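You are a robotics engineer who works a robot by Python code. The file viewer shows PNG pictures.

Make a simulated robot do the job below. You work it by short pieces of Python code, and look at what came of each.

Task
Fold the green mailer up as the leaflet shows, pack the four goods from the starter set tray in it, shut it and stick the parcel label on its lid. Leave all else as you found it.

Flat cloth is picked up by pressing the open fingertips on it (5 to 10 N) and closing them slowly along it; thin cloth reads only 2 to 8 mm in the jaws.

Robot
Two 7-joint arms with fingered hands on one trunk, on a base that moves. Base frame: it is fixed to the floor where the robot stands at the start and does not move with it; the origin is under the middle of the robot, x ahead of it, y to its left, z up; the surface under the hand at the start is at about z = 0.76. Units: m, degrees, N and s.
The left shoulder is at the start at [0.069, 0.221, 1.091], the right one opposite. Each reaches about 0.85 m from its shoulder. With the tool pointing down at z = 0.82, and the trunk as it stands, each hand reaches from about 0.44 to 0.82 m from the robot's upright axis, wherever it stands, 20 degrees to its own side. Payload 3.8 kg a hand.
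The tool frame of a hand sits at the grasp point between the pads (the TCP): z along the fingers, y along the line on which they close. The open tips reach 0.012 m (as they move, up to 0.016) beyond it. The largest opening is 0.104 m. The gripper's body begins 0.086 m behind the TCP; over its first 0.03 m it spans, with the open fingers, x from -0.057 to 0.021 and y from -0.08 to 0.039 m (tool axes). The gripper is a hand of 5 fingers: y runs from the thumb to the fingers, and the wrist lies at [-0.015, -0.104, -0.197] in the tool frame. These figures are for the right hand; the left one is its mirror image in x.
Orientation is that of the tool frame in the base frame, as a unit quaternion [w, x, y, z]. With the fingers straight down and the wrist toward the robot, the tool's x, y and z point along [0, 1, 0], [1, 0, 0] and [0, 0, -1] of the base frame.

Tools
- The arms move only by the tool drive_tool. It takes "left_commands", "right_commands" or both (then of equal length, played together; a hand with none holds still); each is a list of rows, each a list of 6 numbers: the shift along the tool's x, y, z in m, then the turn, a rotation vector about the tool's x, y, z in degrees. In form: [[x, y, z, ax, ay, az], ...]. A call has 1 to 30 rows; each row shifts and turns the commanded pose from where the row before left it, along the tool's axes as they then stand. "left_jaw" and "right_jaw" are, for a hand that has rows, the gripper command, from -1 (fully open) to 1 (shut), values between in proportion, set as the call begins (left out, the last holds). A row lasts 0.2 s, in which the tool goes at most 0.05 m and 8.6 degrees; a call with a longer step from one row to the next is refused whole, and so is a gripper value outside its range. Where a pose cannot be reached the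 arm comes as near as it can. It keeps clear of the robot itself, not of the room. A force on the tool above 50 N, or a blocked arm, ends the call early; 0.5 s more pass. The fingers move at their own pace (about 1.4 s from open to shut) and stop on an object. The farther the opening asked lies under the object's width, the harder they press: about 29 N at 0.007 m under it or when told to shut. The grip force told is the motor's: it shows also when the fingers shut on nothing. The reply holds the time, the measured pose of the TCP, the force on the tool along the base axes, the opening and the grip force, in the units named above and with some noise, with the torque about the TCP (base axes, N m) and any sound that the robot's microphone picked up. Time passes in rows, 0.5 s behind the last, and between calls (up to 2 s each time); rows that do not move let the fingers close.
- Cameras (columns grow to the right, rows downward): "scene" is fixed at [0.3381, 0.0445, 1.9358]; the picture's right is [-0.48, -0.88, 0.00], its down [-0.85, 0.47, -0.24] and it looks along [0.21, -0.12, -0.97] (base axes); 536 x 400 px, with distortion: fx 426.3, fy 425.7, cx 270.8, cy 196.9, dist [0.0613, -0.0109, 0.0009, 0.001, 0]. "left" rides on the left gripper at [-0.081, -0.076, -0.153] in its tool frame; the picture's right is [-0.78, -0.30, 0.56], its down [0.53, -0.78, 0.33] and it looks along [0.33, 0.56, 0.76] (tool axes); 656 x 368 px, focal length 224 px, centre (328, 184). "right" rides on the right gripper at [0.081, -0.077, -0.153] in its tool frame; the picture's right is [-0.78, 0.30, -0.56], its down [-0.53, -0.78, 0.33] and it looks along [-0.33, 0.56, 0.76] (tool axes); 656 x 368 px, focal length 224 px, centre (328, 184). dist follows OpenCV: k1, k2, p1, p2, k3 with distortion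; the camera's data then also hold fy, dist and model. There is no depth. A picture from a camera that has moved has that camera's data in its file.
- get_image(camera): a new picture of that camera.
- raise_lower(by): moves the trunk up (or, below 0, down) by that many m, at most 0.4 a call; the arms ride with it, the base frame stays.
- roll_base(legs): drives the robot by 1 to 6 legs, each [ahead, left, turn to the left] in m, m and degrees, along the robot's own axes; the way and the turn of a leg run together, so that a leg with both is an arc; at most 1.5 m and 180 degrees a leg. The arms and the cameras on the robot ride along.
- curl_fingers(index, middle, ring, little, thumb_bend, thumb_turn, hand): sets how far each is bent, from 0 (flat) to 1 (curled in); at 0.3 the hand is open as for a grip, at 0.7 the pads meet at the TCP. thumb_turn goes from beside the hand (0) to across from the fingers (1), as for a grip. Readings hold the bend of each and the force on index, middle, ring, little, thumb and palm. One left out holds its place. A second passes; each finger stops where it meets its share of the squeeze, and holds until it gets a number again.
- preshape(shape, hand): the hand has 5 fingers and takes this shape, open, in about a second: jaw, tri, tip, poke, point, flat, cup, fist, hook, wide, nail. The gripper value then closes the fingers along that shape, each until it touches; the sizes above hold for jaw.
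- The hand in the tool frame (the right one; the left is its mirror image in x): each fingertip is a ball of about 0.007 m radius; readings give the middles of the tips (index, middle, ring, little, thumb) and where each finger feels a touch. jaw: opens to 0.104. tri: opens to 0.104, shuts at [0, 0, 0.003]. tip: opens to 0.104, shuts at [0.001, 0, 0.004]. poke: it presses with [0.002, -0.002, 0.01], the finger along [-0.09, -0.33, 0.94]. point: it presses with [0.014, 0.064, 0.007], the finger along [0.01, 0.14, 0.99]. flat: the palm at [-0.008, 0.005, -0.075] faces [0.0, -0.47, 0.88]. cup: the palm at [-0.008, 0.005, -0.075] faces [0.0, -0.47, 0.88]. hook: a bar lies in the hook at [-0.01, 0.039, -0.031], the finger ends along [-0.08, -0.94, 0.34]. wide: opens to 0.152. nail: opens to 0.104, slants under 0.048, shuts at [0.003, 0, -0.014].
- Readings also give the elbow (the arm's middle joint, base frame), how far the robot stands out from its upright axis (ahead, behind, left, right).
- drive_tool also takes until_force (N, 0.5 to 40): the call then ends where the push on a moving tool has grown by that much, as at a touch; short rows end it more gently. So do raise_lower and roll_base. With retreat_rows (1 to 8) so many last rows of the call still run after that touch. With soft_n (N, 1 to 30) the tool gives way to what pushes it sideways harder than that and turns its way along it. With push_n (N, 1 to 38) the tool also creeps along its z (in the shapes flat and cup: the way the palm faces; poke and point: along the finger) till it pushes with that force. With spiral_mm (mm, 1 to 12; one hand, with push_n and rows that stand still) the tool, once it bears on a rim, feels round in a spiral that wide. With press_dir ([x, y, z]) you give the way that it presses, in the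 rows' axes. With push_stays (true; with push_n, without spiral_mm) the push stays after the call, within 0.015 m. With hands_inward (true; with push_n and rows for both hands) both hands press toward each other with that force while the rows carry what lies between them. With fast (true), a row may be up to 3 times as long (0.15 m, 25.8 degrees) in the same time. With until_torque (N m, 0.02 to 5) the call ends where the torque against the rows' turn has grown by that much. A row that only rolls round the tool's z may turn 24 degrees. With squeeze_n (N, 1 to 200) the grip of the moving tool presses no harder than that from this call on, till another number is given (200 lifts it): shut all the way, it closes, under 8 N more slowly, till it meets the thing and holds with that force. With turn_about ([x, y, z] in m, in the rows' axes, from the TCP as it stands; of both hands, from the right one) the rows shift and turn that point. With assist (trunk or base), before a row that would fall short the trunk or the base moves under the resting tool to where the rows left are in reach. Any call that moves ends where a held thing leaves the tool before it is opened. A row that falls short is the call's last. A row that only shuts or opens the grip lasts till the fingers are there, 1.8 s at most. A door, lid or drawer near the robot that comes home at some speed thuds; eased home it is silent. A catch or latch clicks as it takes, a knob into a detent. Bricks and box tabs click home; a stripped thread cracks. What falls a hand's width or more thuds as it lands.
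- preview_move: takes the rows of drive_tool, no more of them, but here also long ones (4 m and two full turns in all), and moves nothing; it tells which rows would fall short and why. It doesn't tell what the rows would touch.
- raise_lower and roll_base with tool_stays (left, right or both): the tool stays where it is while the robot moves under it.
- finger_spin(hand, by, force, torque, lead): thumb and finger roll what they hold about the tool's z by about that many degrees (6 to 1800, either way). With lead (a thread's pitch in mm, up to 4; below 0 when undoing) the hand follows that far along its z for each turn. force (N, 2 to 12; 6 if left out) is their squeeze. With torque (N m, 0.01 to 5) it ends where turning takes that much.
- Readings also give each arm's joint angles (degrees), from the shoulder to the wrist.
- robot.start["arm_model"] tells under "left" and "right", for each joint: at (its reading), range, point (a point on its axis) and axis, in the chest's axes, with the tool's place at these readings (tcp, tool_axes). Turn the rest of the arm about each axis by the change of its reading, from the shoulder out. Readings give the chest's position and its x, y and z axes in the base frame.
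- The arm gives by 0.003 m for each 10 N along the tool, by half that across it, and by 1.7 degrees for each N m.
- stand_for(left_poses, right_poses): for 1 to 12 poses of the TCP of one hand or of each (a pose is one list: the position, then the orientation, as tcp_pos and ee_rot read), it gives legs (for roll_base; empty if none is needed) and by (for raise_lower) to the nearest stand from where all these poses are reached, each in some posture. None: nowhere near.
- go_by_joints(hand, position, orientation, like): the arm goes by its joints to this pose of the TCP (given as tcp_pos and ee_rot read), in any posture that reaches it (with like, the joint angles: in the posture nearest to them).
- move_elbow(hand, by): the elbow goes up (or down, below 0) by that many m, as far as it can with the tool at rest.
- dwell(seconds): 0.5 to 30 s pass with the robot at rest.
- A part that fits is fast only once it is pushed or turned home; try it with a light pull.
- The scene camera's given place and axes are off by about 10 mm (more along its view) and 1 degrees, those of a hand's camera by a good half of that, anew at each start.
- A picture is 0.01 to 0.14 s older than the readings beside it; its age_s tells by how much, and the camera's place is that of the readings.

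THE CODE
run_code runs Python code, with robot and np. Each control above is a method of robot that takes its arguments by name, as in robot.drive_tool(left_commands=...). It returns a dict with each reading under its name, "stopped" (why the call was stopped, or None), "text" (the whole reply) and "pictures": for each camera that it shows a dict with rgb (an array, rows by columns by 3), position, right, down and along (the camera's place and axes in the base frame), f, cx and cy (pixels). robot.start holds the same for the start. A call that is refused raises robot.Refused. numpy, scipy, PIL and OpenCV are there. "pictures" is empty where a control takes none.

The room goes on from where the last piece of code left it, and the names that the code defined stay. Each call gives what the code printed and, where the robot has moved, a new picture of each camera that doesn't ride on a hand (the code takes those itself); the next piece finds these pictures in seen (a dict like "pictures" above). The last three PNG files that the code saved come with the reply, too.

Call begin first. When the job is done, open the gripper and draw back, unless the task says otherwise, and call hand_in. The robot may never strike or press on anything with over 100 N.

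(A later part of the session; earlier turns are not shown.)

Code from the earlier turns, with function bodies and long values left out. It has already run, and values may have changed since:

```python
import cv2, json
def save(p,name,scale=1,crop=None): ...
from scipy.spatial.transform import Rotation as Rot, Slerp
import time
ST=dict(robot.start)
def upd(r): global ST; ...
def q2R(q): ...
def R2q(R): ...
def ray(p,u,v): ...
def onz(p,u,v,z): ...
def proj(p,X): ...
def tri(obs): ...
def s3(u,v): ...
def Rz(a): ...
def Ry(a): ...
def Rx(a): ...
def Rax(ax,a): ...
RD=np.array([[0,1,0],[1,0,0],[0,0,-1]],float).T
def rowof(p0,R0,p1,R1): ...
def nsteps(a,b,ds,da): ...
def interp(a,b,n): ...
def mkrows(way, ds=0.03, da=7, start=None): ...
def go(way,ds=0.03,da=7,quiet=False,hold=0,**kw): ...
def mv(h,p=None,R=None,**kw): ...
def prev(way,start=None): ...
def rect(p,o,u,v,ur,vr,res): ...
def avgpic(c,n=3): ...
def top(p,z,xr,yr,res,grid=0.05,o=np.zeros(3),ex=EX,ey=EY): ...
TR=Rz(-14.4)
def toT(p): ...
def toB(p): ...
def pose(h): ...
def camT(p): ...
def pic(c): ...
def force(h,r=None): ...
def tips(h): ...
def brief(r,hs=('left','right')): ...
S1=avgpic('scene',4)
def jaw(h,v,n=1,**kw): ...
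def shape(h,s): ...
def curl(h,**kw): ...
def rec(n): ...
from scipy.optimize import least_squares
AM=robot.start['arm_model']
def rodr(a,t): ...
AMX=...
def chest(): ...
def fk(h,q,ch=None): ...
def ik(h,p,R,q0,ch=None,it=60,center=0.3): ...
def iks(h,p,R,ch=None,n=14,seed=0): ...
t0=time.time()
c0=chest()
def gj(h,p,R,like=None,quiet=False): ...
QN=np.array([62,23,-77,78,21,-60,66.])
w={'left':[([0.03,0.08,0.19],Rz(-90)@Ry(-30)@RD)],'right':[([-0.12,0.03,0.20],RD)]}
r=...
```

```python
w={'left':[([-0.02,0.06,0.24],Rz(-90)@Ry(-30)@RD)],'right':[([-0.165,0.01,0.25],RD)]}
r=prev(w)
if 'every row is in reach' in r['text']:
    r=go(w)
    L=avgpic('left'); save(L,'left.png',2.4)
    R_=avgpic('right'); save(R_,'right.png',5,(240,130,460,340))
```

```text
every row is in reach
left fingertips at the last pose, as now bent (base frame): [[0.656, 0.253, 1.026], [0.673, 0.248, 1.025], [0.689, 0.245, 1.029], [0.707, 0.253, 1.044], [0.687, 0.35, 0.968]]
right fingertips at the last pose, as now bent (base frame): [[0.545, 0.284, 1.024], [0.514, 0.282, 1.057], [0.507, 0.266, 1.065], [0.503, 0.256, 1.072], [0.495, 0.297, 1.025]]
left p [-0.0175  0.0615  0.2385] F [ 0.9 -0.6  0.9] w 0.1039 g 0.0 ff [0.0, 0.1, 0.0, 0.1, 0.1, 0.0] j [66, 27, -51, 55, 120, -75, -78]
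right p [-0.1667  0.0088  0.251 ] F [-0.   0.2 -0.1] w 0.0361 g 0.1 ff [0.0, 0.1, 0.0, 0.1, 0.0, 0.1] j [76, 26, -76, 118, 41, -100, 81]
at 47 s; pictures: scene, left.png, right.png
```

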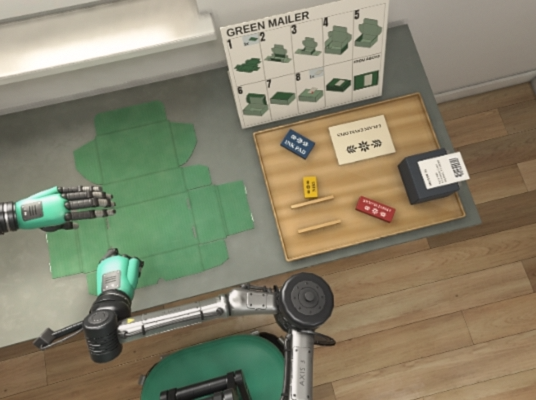

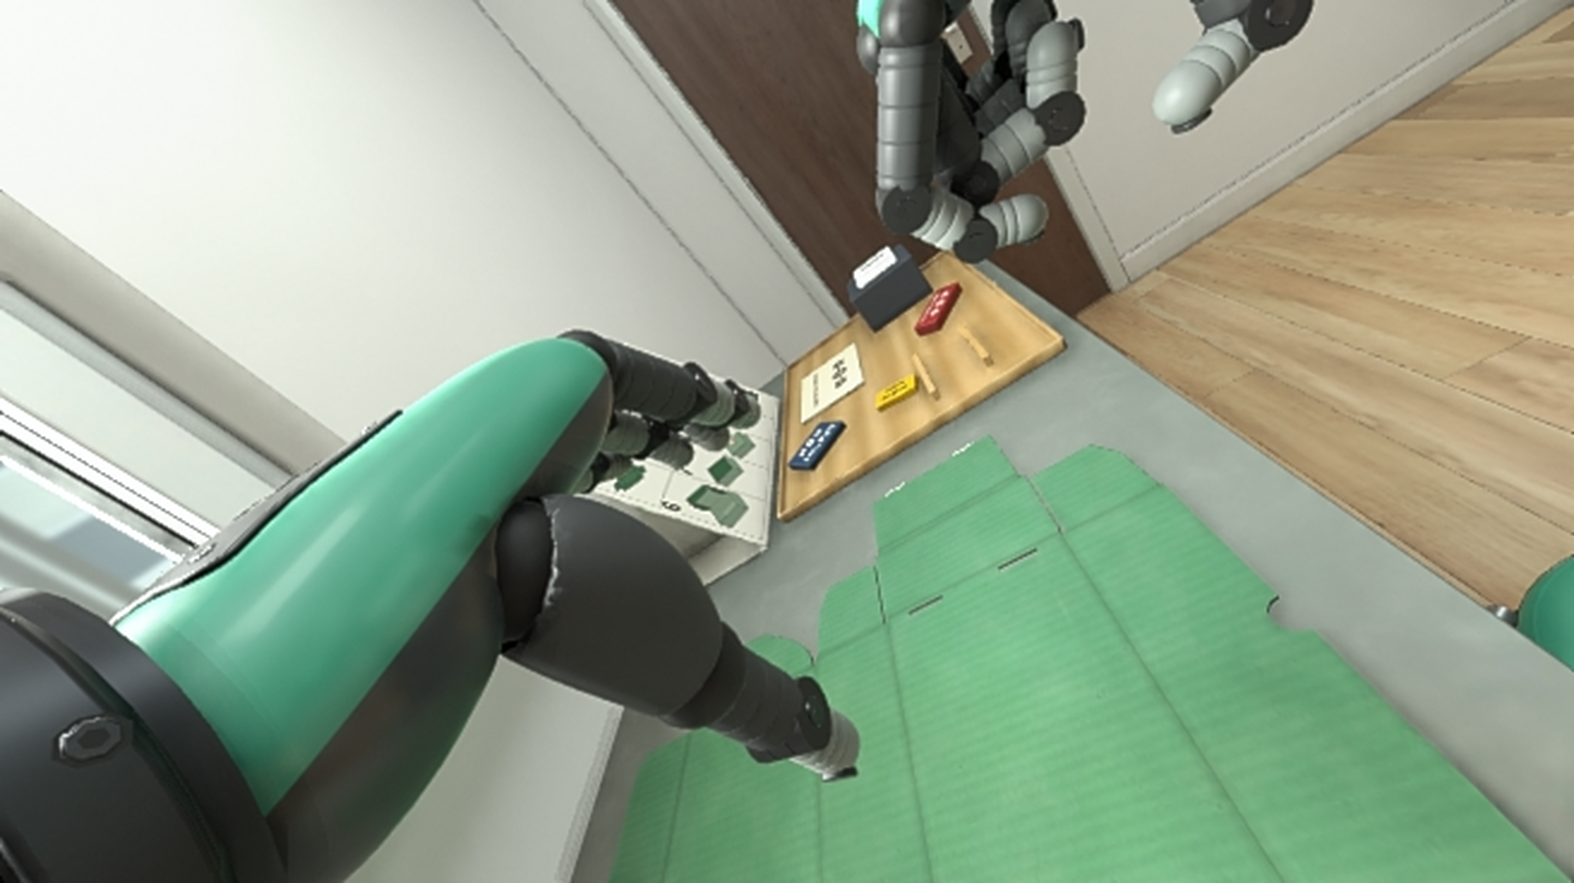

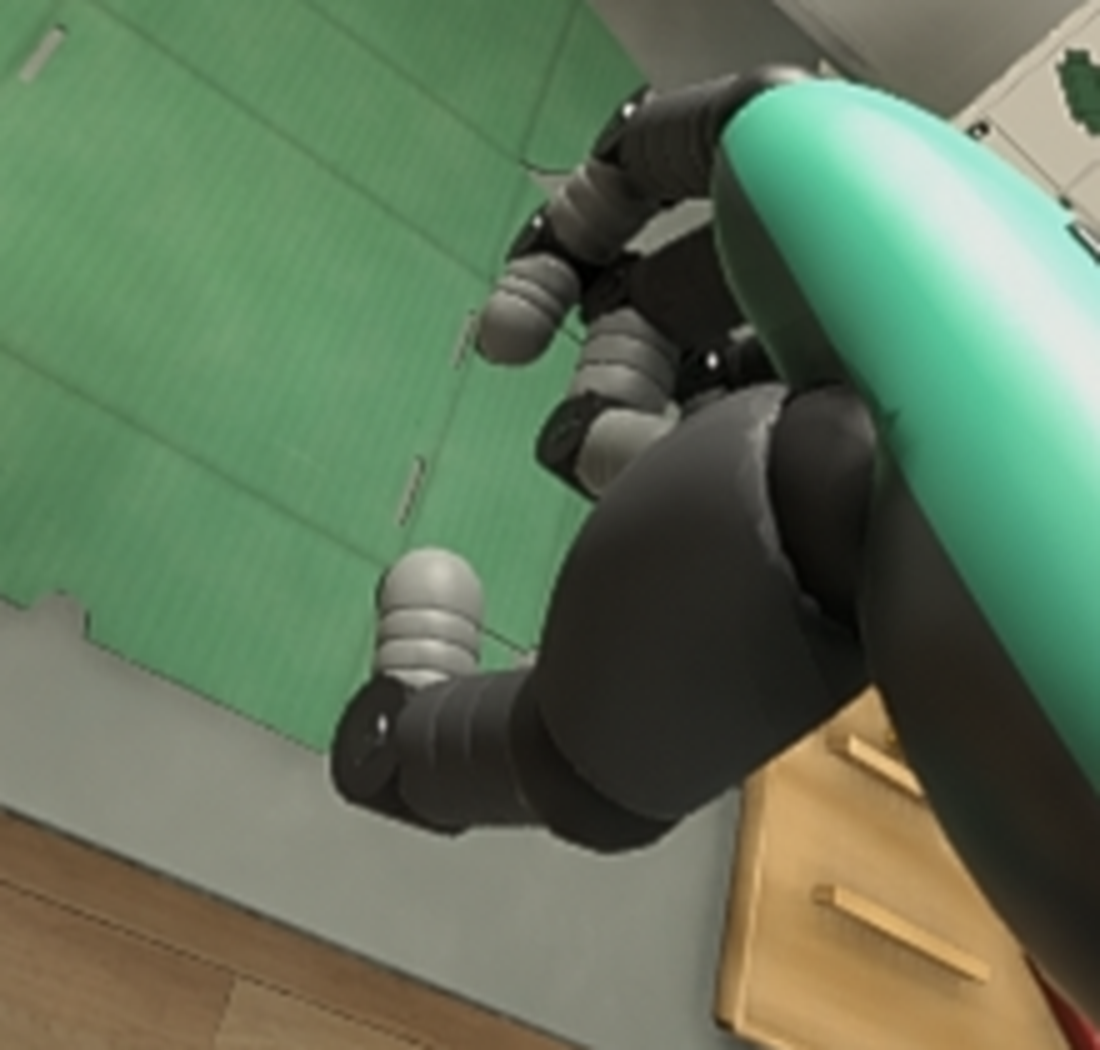

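```python
r=mv('right',[-0.165,-0.02,0.155],RD)
def side(tag):
    L=avgpic('left',2); p_,R_=pose('right')
    im=rect(L,p_,-R_[:,1],-R_[:,2],(-0.11,0.09),(-0.03,0.16),0.0004).copy()
    for a in np.arange(-0.1,0.1,0.02):
        for b in np.arange(-0.02,0.16,0.02):
            cv2.drawMarker(im,(int((a+0.11)/0.0004),int((0.16-b)/0.0004)),(255,0,0) if abs(a)+abs(b)>1e-6 else (0,0,255),0,7,1)
    for t in ST['right_fingertips']:
        cv2.circle(im,(int((-t[1]+0.11)/0.0004),int((0.16+t[2])/0.0004)),17,(255,255,0),1)
    cv2.putText(im,tag,(5,20),0,0.7,(255,0,0),2)
    return im
ims=[side('nail.3')]
jaw('right',1); ims.append(side('nail1'))
shape('right','jaw'); jaw('right',-1); ims.append(side('jaw-1')); rec('jaw-1')
jaw('right',0); ims.append(side('jaw0')); rec('jaw0')
jaw('right',0.9); ims.append(side('jaw.9')); rec('jaw.9')
shape('right','poke'); ims.append(side('poke'))
save(np.vstack([np.hstack(ims[:3]),np.hstack(ims[3:])]),'a.png')
ims=[]
for s_ in ['point','flat','hook','wide','fist','tip']:
    shape('right',s_); 
    if s_=='wide': jaw('right',-1); rec('wide-1')
    if s_=='tip': jaw('right',0.9)
    ims.append(side(s_))
save(np.vstack([np.hstack(ims[:3]),np.hstack(ims[3:])]),'b.png')
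```

```text
right p [-0.1632 -0.0196  0.155 ] F [ 1.1  0.3 -0.2] w 0.0361 g 0.2 ff [0.1, 0.1, 0.0, 0.1, 0.1, 0.1] j [68, 33, -83, 118, 30, -89, 83]
jaw-1 [0.32, 0.3, 0.3, 0.33, 0.33, 0.97] 0.098 [[0.006, 0.0553, 0.0038], [-0.0112, 0.0589, 0.0044], [-0.0282, 0.0591, -0.0004], [-0.0419, 0.0534, -0.0185], [-0.0004, -0.0599, 0.001]]
jaw0 [0.51, 0.5, 0.5, 0.5, 0.5, 1.0] 0.0509 [[0.0063, 0.0327, 0.0027], [-0.011, 0.0329, 0.004], [-0.0288, 0.0346, 0.0], [-0.0419, 0.0356, -0.0119], [0.0004, -0.0334, 0.0029]]
jaw.9 [0.7, 0.69, 0.68, 0.68, 0.66, 1.0] 0.0064 [[0.0068, 0.0077, 0.004], [-0.0118, 0.0088, 0.0037], [-0.0283, 0.0102, 0.0002], [-0.0424, 0.0122, -0.0125], [0.0016, -0.0093, 0.0025]]
wide-1 [0.14, 0.16, 0.13, 0.0, 0.0, 1.0] 0.1513 [[0.006, 0.0811, -0.0138], [-0.0115, 0.0824, -0.0136], [-0.0279, 0.0845, -0.0177], [-0.0448, 0.0774, -0.0383], [0.0002, -0.084, -0.015]]
at 66 s; pictures: scene, a.png, b.png
```

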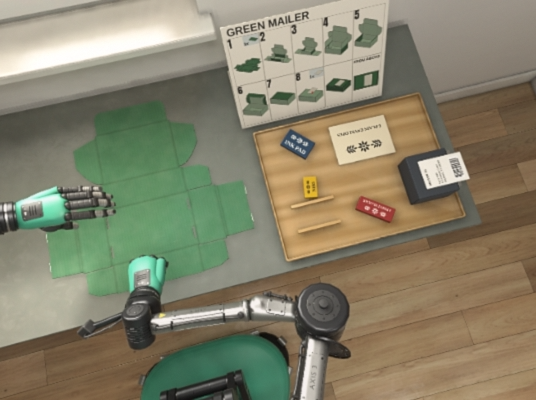

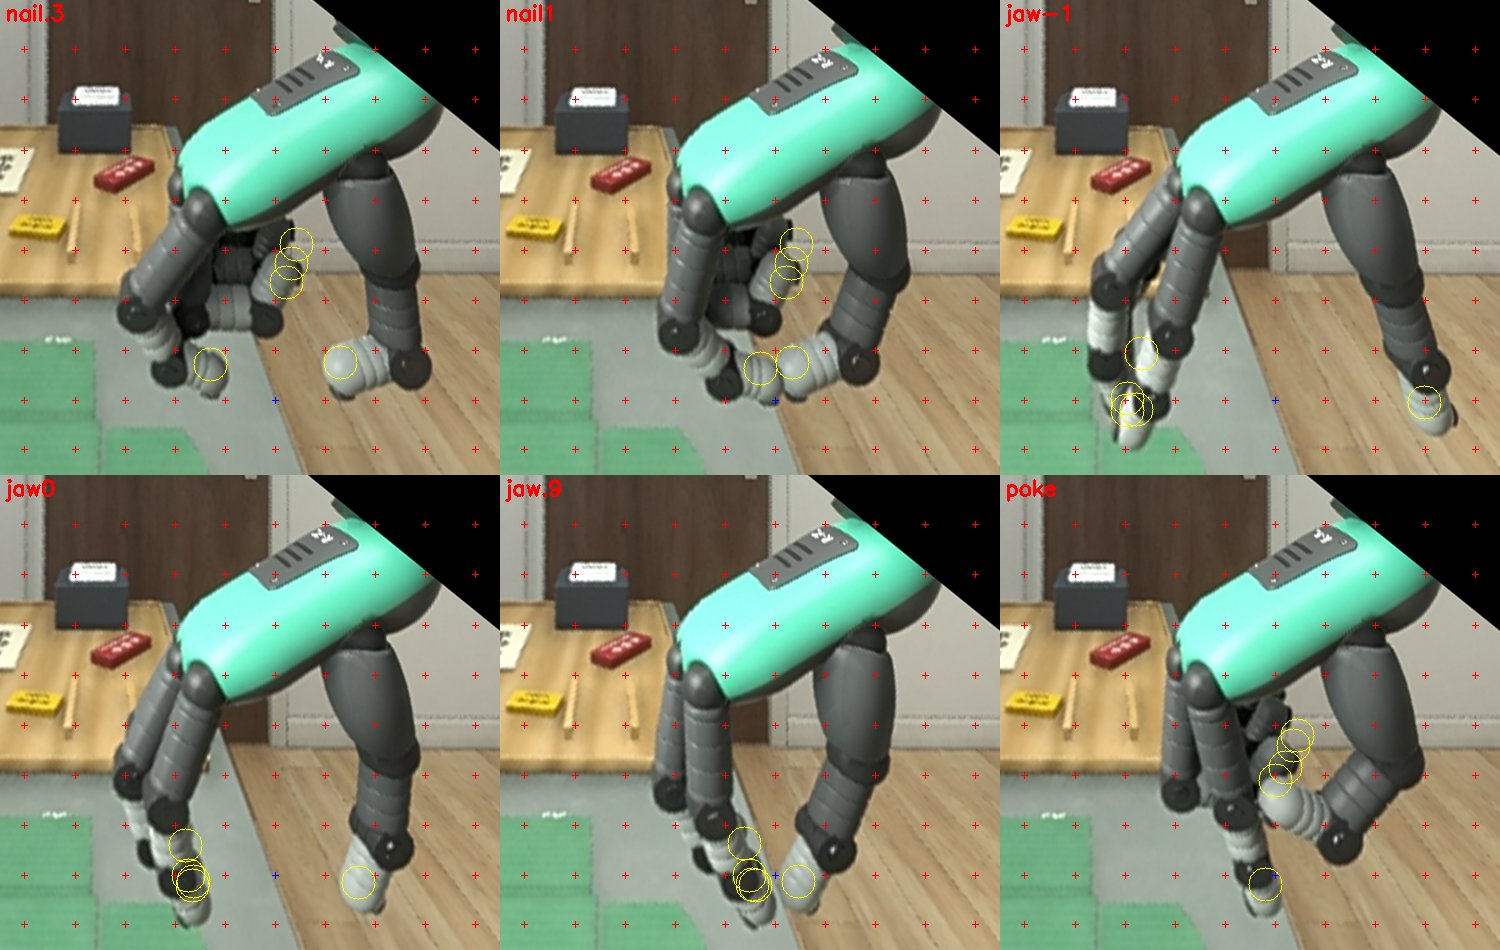

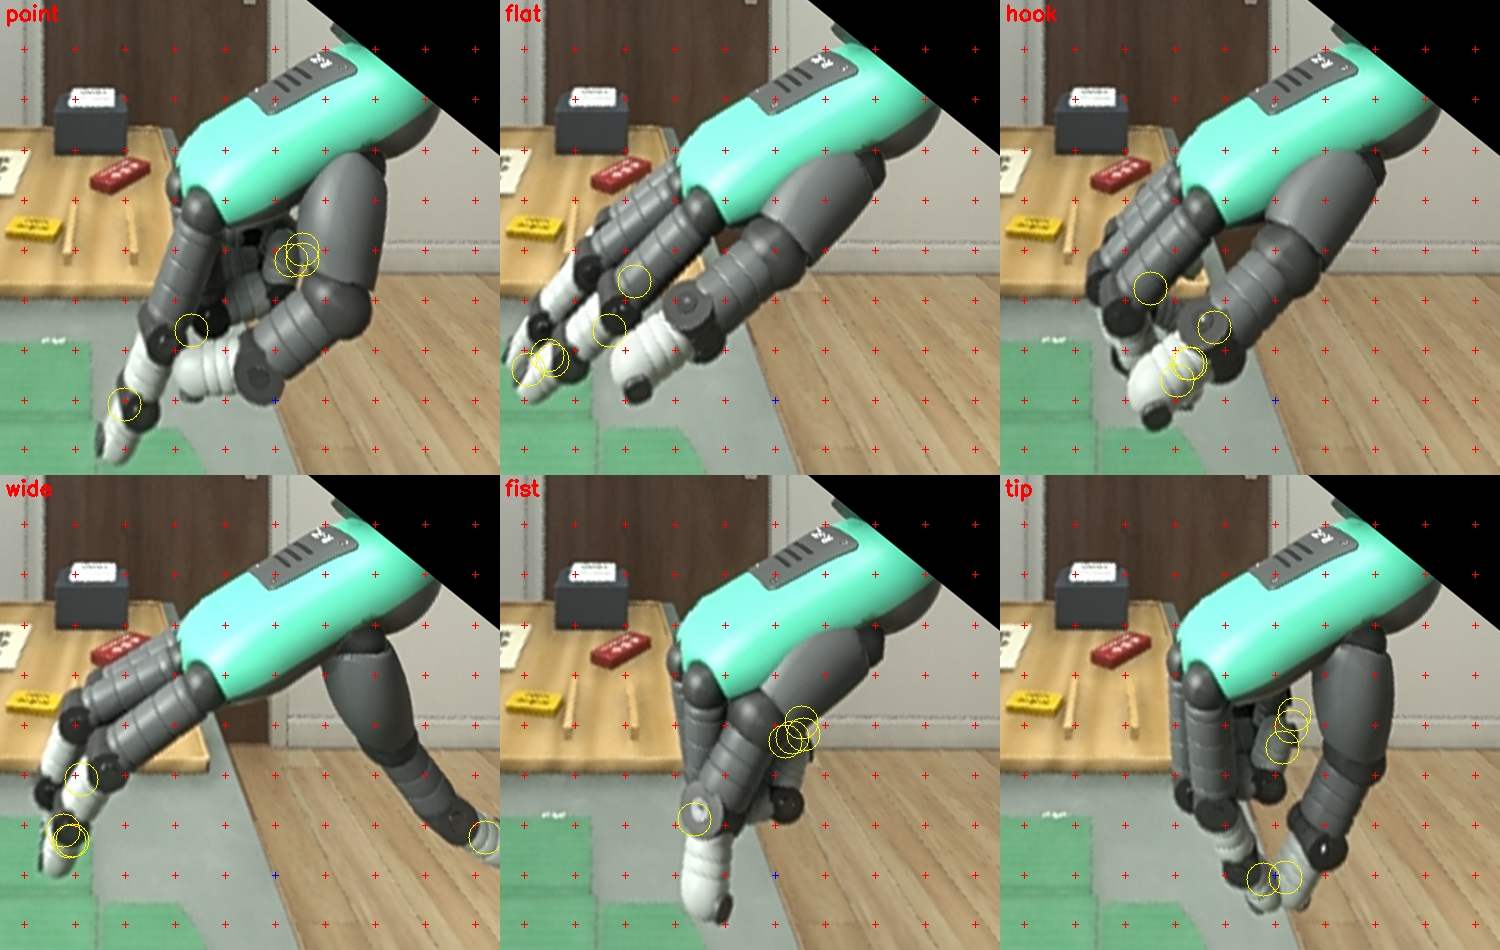

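```python
shape('right','poke'); shape('left','poke')
VIEWS=[]
def addview(h):
    p=avgpic(h,2); p['h']=h; p['tcp']=pose(h); VIEWS.append(p); return p
def mir(p,R):
    M=np.diag([1,-1,1.]); return M@np.array(p,float), M@R@np.diag([-1,1,1.])
r=go({'left':[([-0.03,0.22,0.2],RD)],'right':[([-0.03,-0.22,0.2],RD)]})
for p_,R_ in [([-0.03,-0.2,0.2],RD),([-0.0,-0.16,0.07],Rz(10)@RD),([0.05,-0.2,0.1],Rz(45)@Ry(-10)@RD),([-0.12,-0.17,0.08],Rz(15)@Ry(-15)@RD),([-0.08,-0.2,0.12],Rz(-20)@Rx(15)@RD)]:
    w={'right':[(p_,R_)],'left':[mir(p_,R_)]}
    r=prev(w)
    if 'every row is in reach' in r['text']:
        r=go(w,hold=2,quiet=True); addview('left'); addview('right')
ims=[cv2.resize(top(v,0.0,(-0.2,0.4),(-0.3,0.3),0.001,0.1),(400,400)) for v in VIEWS]
while len(ims)%4: ims.append(ims[0]*0)
save(np.vstack([np.hstack(ims[i:i+4]) for i in range(0,len(ims),4)]),'a.png')
```

```text
left p [-0.0304  0.2203  0.2014] F [-0.1  0.4  1.1] w 0.0001 g 0.1 ff [0.1, 0.1, 0.0, 0.0, 0.0, 0.0] j [69, 55, -70, 102, 49, -67, 49]
right p [-0.0304 -0.2214  0.1991] F [-0.5  0.5  0.3] w 0.0 g 0.1 ff [0.0, 0.1, 0.1, 0.0, 0.0, 0.1] j [73, 56, -74, 102, 50, -65, 51]
every row is in reach
left fingertips at the last pose, as now bent (base frame): [[0.697, 0.437, 0.956], [0.696, 0.449, 1.006], [0.697, 0.465, 1.014], [0.699, 0.477, 1.021], [0.693, 0.434, 1.0]]
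right fingertips at the last pose, as now bent (base frame): [[0.601, 0.054, 0.957], [0.594, 0.045, 1.007], [0.587, 0.03, 1.015], [0.582, 0.019, 1.021], [0.599, 0.059, 1.001]]
every row is in reach
left fingertips at the last pose, as now bent (base frame): [[0.719, 0.39, 0.827], [0.719, 0.402, 0.877], [0.723, 0.418, 0.885], [0.727, 0.429, 0.892], [0.714, 0.388, 0.871]]
right fingertips at the last pose, as now bent (base frame): [[0.641, 0.085, 0.827], [0.635, 0.074, 0.877], [0.631, 0.059, 0.885], [0.628, 0.047, 0.891], [0.637, 0.089, 0.871]]
every row is in reach
left fingertips at the last pose, as now bent (base frame): [[0.776, 0.417, 0.858], [0.778, 0.434, 0.907], [0.79, 0.446, 0.914], [0.799, 0.454, 0.921], [0.766, 0.425, 0.901]]
right fingertips at the last pose, as now bent (base frame): [[0.676, 0.034, 0.857], [0.67, 0.018, 0.906], [0.675, 0.002, 0.913], [0.678, -0.01, 0.919], [0.664, 0.031, 0.9]]
every row is in reach
left fingertips at the last pose, as now bent (base frame): [[0.605, 0.43, 0.839], [0.594, 0.449, 0.886], [0.598, 0.465, 0.893], [0.602, 0.477, 0.899], [0.589, 0.434, 0.88]]
right fingertips at the last pose, as now bent (base frame): [[0.521, 0.105, 0.837], [0.504, 0.094, 0.884], [0.499, 0.078, 0.891], [0.495, 0.066, 0.896], [0.506, 0.109, 0.879]]
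every row is in reach
left fingertips at the last pose, as now bent (base frame): [[0.652, 0.45, 0.874], [0.644, 0.473, 0.919], [0.64, 0.491, 0.923], [0.637, 0.504, 0.926], [0.647, 0.458, 0.917]]
right fingertips at the last pose, as now bent (base frame): [[0.554, 0.066, 0.876], [0.537, 0.049, 0.922], [0.525, 0.036, 0.925], [0.516, 0.027, 0.928], [0.547, 0.062, 0.92]]
at 82 s; pictures: scene, a.png
```

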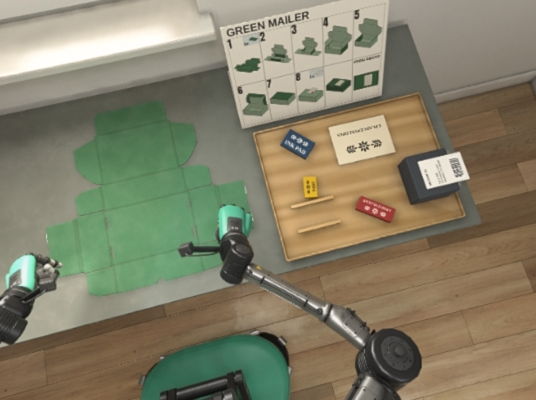

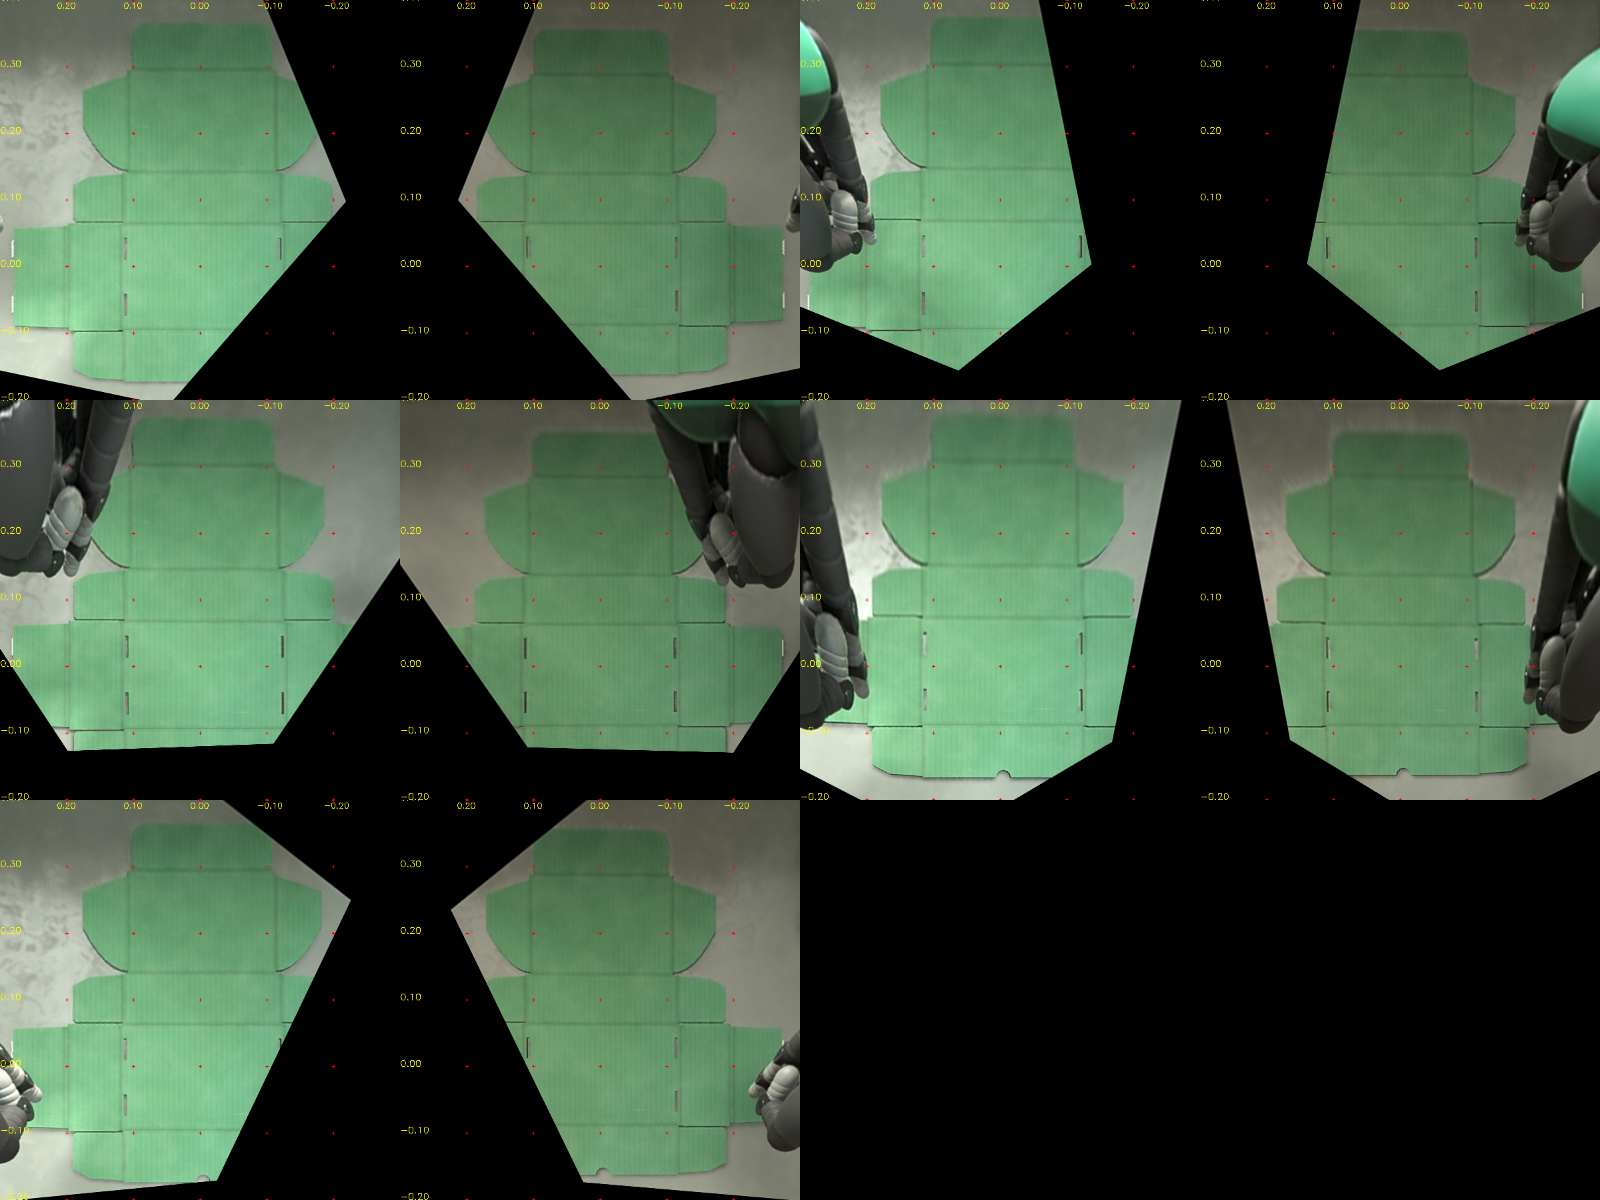

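```python
feat=[(0.026,0.11),(0.026,-0.114),(-0.054,0.11),(-0.054,-0.114),(-0.16,-0.003),(0.137,0.118),(0.137,-0.122),(0.283,0.103),(0.283,-0.107),(0.066,0.188),(0.066,-0.192),(-0.092,0.188),(-0.092,-0.192),(0.058,0.272),(0.058,-0.274),(-0.083,0.272),(-0.083,-0.274),(0.255,0.17),(0.255,-0.174),(-0.152,0.18),(-0.152,-0.183),(0.122,0.18),(0.122,-0.183),(0.35,0.093),(0.35,-0.097)]
res=0.0005
def gimg(v):
    im=top(v,0.0,(-0.22,0.42),(-0.32,0.32),res,0).astype(np.float32)
    s=im.sum(2)+1e-3; g=(im[...,1]-(im[...,0]+im[...,2])/2)/s
    return cv2.GaussianBlur(g,(0,0),1.5), s
G=[gimg(v) for v in VIEWS]
def px(x,y): return int(round((0.32-y)/res)),int(round((0.42-x)/res))
obs=[]
for fi,(x,y) in enumerate(feat):
    u,v=px(x,y); hw=44 if fi<4 else 30
    ref=None
    for ri in ([1,7,5,9] if y<0 else [7,1,5,9,0]):
        if G[ri][1][v-hw:v+hw,u-hw:u+hw].min()>90 and not (ri==7 and y<-0.17 and x<0.15) and not (ri==5 and y<0 and x>0.1): ref=ri;break
    if ref is None: continue
    T=G[ref][0][v-hw:v+hw,u-hw:u+hw]
    for vi in range(len(VIEWS)):
        m=36; W=G[vi][0][v-hw-m:v+hw+m,u-hw-m:u+hw+m]
        c=cv2.matchTemplate(W,T,cv2.TM_CCOEFF_NORMED); _,mx,_,loc=cv2.minMaxLoc(c)
        uu,vv=u+loc[0]-m,v+loc[1]-m
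        if mx>(0.75 if fi<4 else 0.9) and G[vi][1][vv-hw:vv+hw,uu-hw:uu+hw].min()>40:
            X=np.array([0.42-vv*res,0.32-uu*res,0]); obs.append((fi,vi,*proj(VIEWS[vi],X)[0]))
print(len(obs))
def corr(p,d):
    q=dict(p); C=np.array([p['right'],p['down'],p['along']]).T
    q['position']=p['position']+C@d[:3]; C2=C@Rot.from_rotvec(d[3:6]).as_matrix()
    q['right'],q['down'],q['along']=C2.T; return q
fis=sorted(set(o[0] for o in obs))
def resid(z):
    d={'left':z[:6],'right':z[6:12]}; X=z[13:].reshape(-1,3); V=[corr(v,d[v['h']]) for v in VIEWS]
    r=[proj(V[vi],X[fis.index(fi)])[0]-(u,v) for fi,vi,u,v in obs]
    pr=np.r_[z[:3]/0.005,z[3:6]/0.01,z[6:9]/0.005,z[9:12]/0.01]*0.7
    return np.r_[np.ravel(r),pr,[(X[i,2]-z[12])/(0.0005 if fis[i]<4 else 0.004) for i in range(len(fis))]]
z0=np.r_[np.zeros(13),np.ravel([[*feat[f],0] for f in fis])]
sol=least_squares(resid,z0,loss='soft_l1',x_scale=0.01)
print(sol.x[:6],sol.x[6:12],sol.x[12]); print(np.median(np.abs(resid(z0)[:2*len(obs)])),np.median(np.abs(sol.fun[:2*len(obs)])))
for f,X in zip(fis,sol.x[13:].reshape(-1,3)): print(f,feat[f],X,sum(o[0]==f for o in obs))
```

```text
135
[ 0.0093 -0.0015  0.0069 -0.0039 -0.006  -0.0059] [ 0.0013 -0.0005 -0.0054 -0.0013  0.0024 -0.0069] 0.0007268593051739263
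0.8670441048341431 0.22262342305808147
0 (0.026, 0.11) [0.0256 0.1119 0.0006] 7
1 (0.026, -0.114) [ 0.0244 -0.114   0.0007] 6
2 (-0.054, 0.11) [-0.0563  0.1117  0.0008] 7
3 (-0.054, -0.114) [-0.0566 -0.1144  0.0007] 6
4 (-0.16, -0.003) [-0.1639 -0.0026  0.0001] 3
5 (0.137, 0.118) [0.1365 0.1191 0.001 ] 8
6 (0.137, -0.122) [ 0.1373 -0.1223  0.0002] 8
7 (0.283, 0.103) [0.2856 0.1056 0.0005] 9
8 (0.283, -0.107) [ 0.2834 -0.1057  0.001 ] 9
9 (0.066, 0.188) [0.0632 0.1859 0.0018] 5
10 (0.066, -0.192) [ 0.0654 -0.193   0.0006] 4
11 (-0.092, 0.188) [-0.0916  0.1817  0.0031] 4
12 (-0.092, -0.192) [-0.0952 -0.1938  0.0014] 4
13 (0.058, 0.272) [0.055  0.2643 0.0004] 3
14 (0.058, -0.274) [ 0.0584 -0.2766  0.0002] 3
15 (-0.083, 0.272) [-0.0821  0.2629  0.0007] 1
16 (-0.083, -0.274) [-0.085  -0.2773  0.0007] 1
17 (0.255, 0.17) [0.2523 0.1707 0.0021] 6
18 (0.255, -0.174) [ 0.256  -0.1739  0.0012] 6
19 (-0.152, 0.18) [-0.1483  0.1729  0.0007] 3
20 (-0.152, -0.183) [-0.1555 -0.185   0.0005] 3
21 (0.122, 0.18) [0.1191 0.1804 0.002 ] 8
22 (0.122, -0.183) [ 0.1215 -0.1829  0.0015] 7
23 (0.35, 0.093) [0.3502 0.0957 0.0009] 7
24 (0.35, -0.097) [ 0.3479 -0.0951  0.0025] 7
at 82 s; pictures: none, as the robot has not moved
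```

```python
def touch(h,d,dist,f=2,step=0.002,**kw):
    p,R=pose(h); d=np.array(d,float); d/=np.linalg.norm(d)
    n=min(30,int(np.ceil(dist/step)))
    row=[float(x) for x in R.T@d*dist/n]+[0,0,0]
    r=upd(robot.drive_tool(**{h+'_commands':[row]*n},until_force=f,**kw)); return r
mv('right',[-0.14,-0.24,0.03],RD,quiet=True)
r=touch('right',[0,0,-1],0.035,2,0.0015); brief(r,['right']); print(tips('right')[0]); print(r['text'])
```

```text
right p [-0.138  -0.2403  0.0118] F [ 0.3 -0.8  0.3] w 0.0 g 0.0 ff [1.1, 0.0, 0.0, 0.0, 0.0, 0.1] j [35, 60, -66, 108, 19, -51, 66]
STOPPED: stopped in row 15 (right hand): the force on the tool changed by as much as was asked; the commanded pose now lies on the row's line, as far along as the tool got
stopped in row 15 (right hand): the force on the tool changed by as much as was asked; the commanded pose now lies on the row's line, as far along as the tool got
[-0.1358 -0.2383  0.0092]
clock: 87.2
left_tcp_pos: [0.6506, 0.4545, 0.8768]
left_ee_rot: [0.1, 0.663, 0.736, -0.091]
left_force: [0.5, -0.2, 0.4]
left_wrist_torque: [-0.03, -0.03, 0.03]
left_width: 0.0001
left_gripper_force: 0.1
left_shape: poke
left_bend: [0.71, 0.93, 0.95, 0.96, 1.0, 1.0]
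left_finger forces: [0.0, 0.1, 0.0, 0.0, 0.1, 0.1]
left_fingertips: [[-0.0021, 0.0009, 0.003], [0.0089, -0.0036, -0.0469], [0.025, -0.0069, -0.0549], [0.037, -0.0078, -0.0623], [-0.006, -0.0025, -0.0411]]
left_joint angles: [39.2, 55.0, -52.8, 110.8, 28.6, -63.7, 78.9]
left_elbow: [0.3536, 0.78, 1.0798]
right_tcp_pos: [0.4846, 0.0396, 0.7718]
right_ee_rot: [0.006, 0.791, 0.612, 0.002]
right_force: [0.1, -0.9, 0.3]
right_wrist_torque: [-0.03, -0.02, 0.0]
right_width: 0.0
right_gripper_force: 0.0
right_shape: poke
right_bend: [0.71, 0.93, 0.95, 0.96, 1.0, 1.0]
right_finger forces: [1.1, 0.0, 0.0, 0.0, 0.0, 0.1]
right_fingertips: [[0.002, 0.0021, 0.0026], [-0.0097, -0.0038, -0.0469], [-0.0249, -0.0067, -0.0548], [-0.0375, -0.0094, -0.0605], [0.0062, -0.0028, -0.0411]]
right_touch: [[0.0057, 0.0036, 0.0108], -, -, -, -]
right_joint angles: [35.4, 60.5, -65.9, 108.1, 19.3, -50.6, 65.5]
right_elbow: [0.1103, -0.0945, 1.0852]
right joints allow a turn about the tool's z of: [140.0, -30.0]
trunk travel left (down, up): [-0.296, 0.16]
robot x, y, heading: [0.1011, 0.3853, -14.0]
stands out: [0.557, 0.344, 0.525, 0.537]
chest position: [0.0875, 0.3862, 1.2242]
chest axes: [[0.9673, -0.2439, -0.0691], [0.2445, 0.9696, 0.0], [0.067, -0.0169, 0.9976]]
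stopped in row 15 (right hand): the force on the tool changed by as much as was asked; the commanded pose now lies on the row's line, as far along as the tool got
at 87 s; pictures: scene
```

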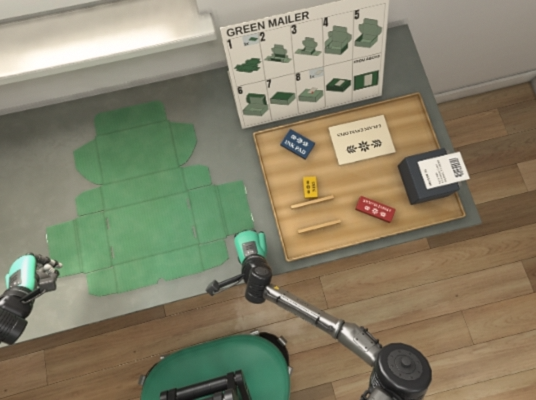

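```python
CAL={'left':sol.x[:6].copy(),'right':sol.x[6:12].copy(),'scene':np.zeros(6)}
FX=dict(zip(fis,sol.x[13:].reshape(-1,3)))
mv('right',[-0.14,-0.24,0.03],RD,quiet=True)
# scene calibration from S1 (blank uncovered except right flap)
Gs=gimg(S1); so=[]
for fi in fis:
    if fi<4: continue
    x,y=feat[fi]; u,v=px(x,y); hw=30
    best=None
    for ri in ([1,7,5,9] if y<0 else [7,1,5,9,0]):
        if G[ri][1][v-hw:v+hw,u-hw:u+hw].min()>90 and not (ri==7 and y<-0.17 and x<0.15) and not (ri==5 and y<0 and x>0.1): best=ri;break
    if best is None: continue
    T=G[best][0][v-hw:v+hw,u-hw:u+hw]; m=44
    c=cv2.matchTemplate(Gs[0][v-hw-m:v+hw+m,u-hw-m:u+hw+m],T,cv2.TM_CCOEFF_NORMED); _,mx,_,loc=cv2.minMaxLoc(c)
    if mx>0.9:
        X=np.array([0.42-(v+loc[1]-m)*res,0.32-(u+loc[0]-m)*res,0]); so.append((FX[fi],proj(S1,X)[0]))
f=lambda d: np.r_[np.ravel([proj(corr(S1,d),X)[0]-uv for X,uv in so]),0.3*d[:3]/0.01,0.3*d[3:]/0.015]
s2=least_squares(f,np.zeros(6),loss='soft_l1',x_scale=0.01); print(len(so),s2.x,np.median(np.abs(s2.fun)))
CAL['scene']=s2.x
def pic(c): return corr(camT(robot.get_image(camera=c)['pictures'][c]),CAL[c])
v=corr(VIEWS[1],CAL['right']); save(top(v,0.002,(-0.19,0.38),(-0.3,0.05),0.0004,0.02),'a.png')
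v=corr(VIEWS[7],CAL['right']); save(top(v,0.002,(-0.19,0.16),(-0.2,0.2),0.0003,0.02),'b.png')
```

```text
19 [ 0.0092  0.003   0.0144 -0.007  -0.0062 -0.0097] 0.12320731652831136
at 88 s; pictures: scene, a.png, b.png
```

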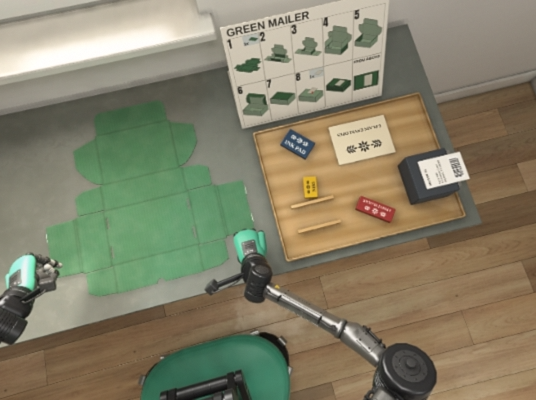

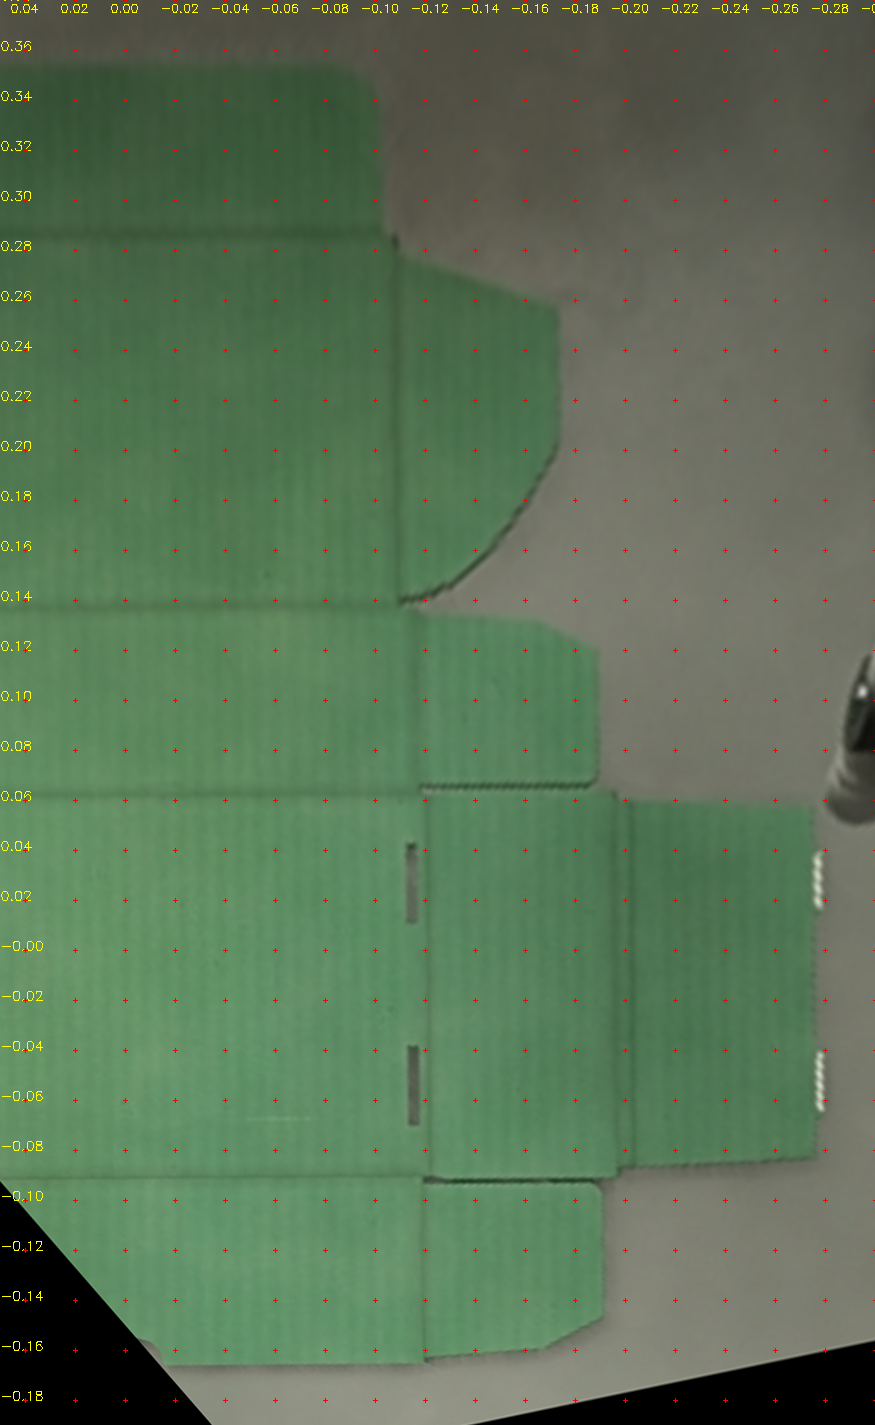

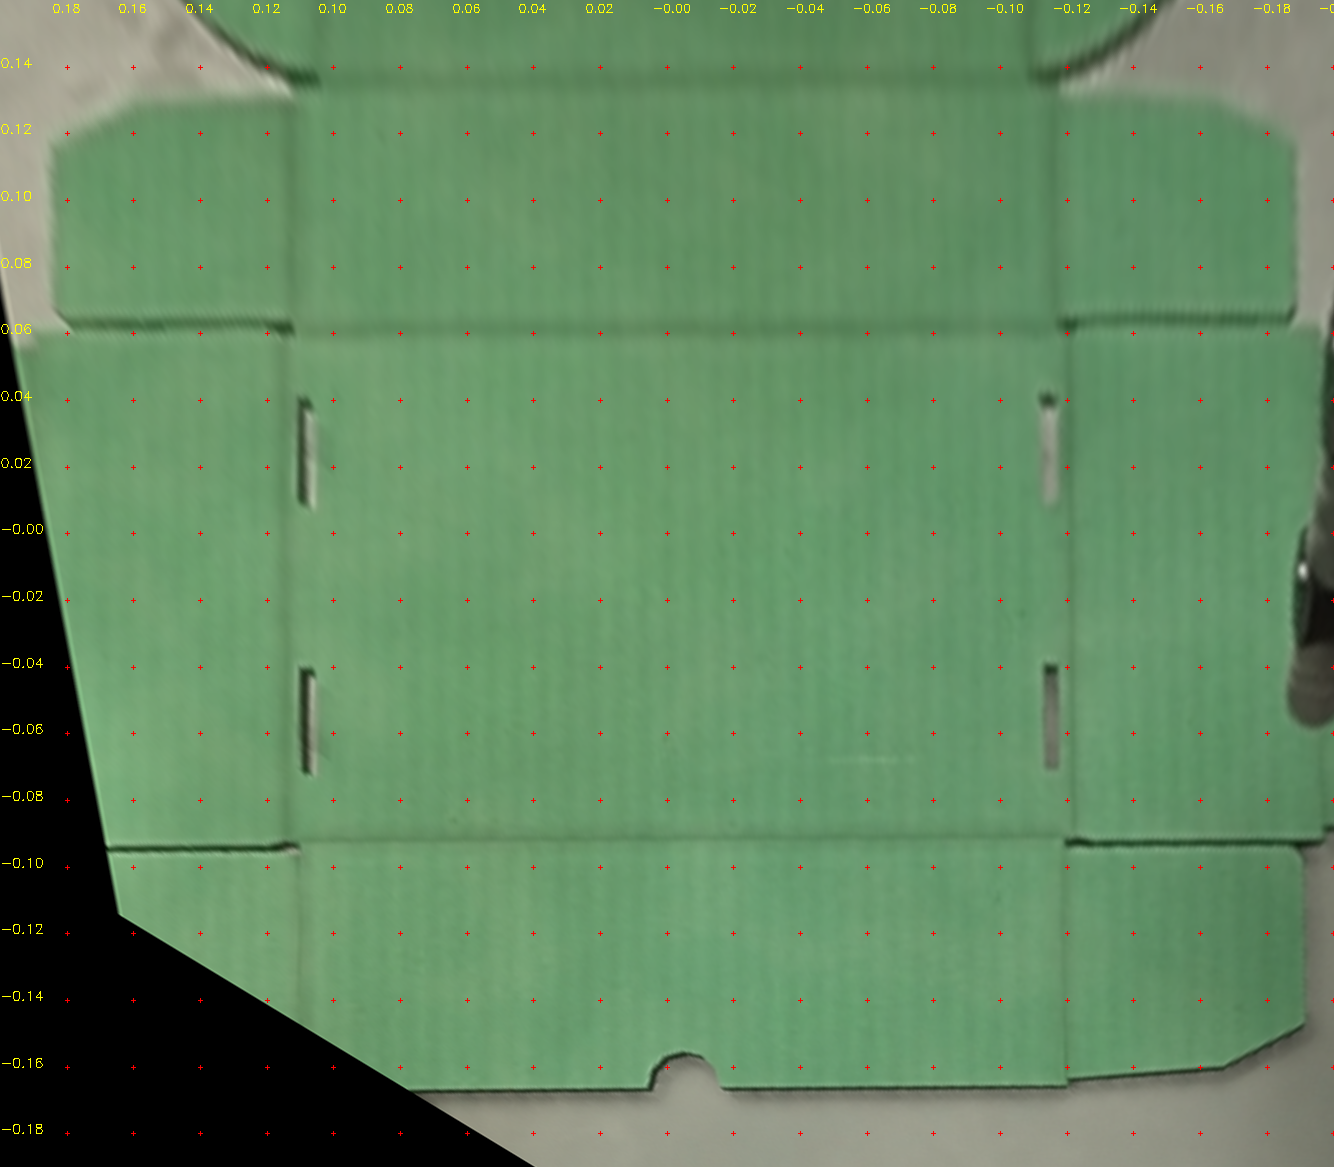

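```python
r=go({'left':[([-0.03,0.25,0.15],RD)],'right':[([-0.03,-0.25,0.15],RD)]},quiet=True)
S=avgpic('scene'); save(S,'a.png',4,(100,270,400,400))
for z in (-0.6,-0.45,-0.2): print(z,onz(S,215,335,z),onz(S,215,362,z))
print(toT([*ST['robot x, y, heading'][:2],0]))
m=AMX['right']; print(np.linalg.norm(m['pt'][3]-m['pt'][1]),np.linalg.norm(m['pt'][5]-m['pt'][3]))
print(max(np.linalg.norm(np.diff(fk('right',[0,0,0,e,0,0,0])[2][[1,5]],axis=0)) for e in range(2,60)))
```

```text
-0.6 [-0.3577 -0.031  -0.6   ] [-0.4538 -0.0113 -0.6   ]
-0.45 [-0.3514 -0.0523 -0.45  ] [-0.4393 -0.0343 -0.45  ]
-0.2 [-0.3407 -0.0878 -0.2   ] [-0.415  -0.0725 -0.2   ]
[-0.5954 -0.0008 -0.76  ]
0.2935632640505279 0.3293042969655877
0.622839562034416
at 90 s; pictures: scene, a.png
```

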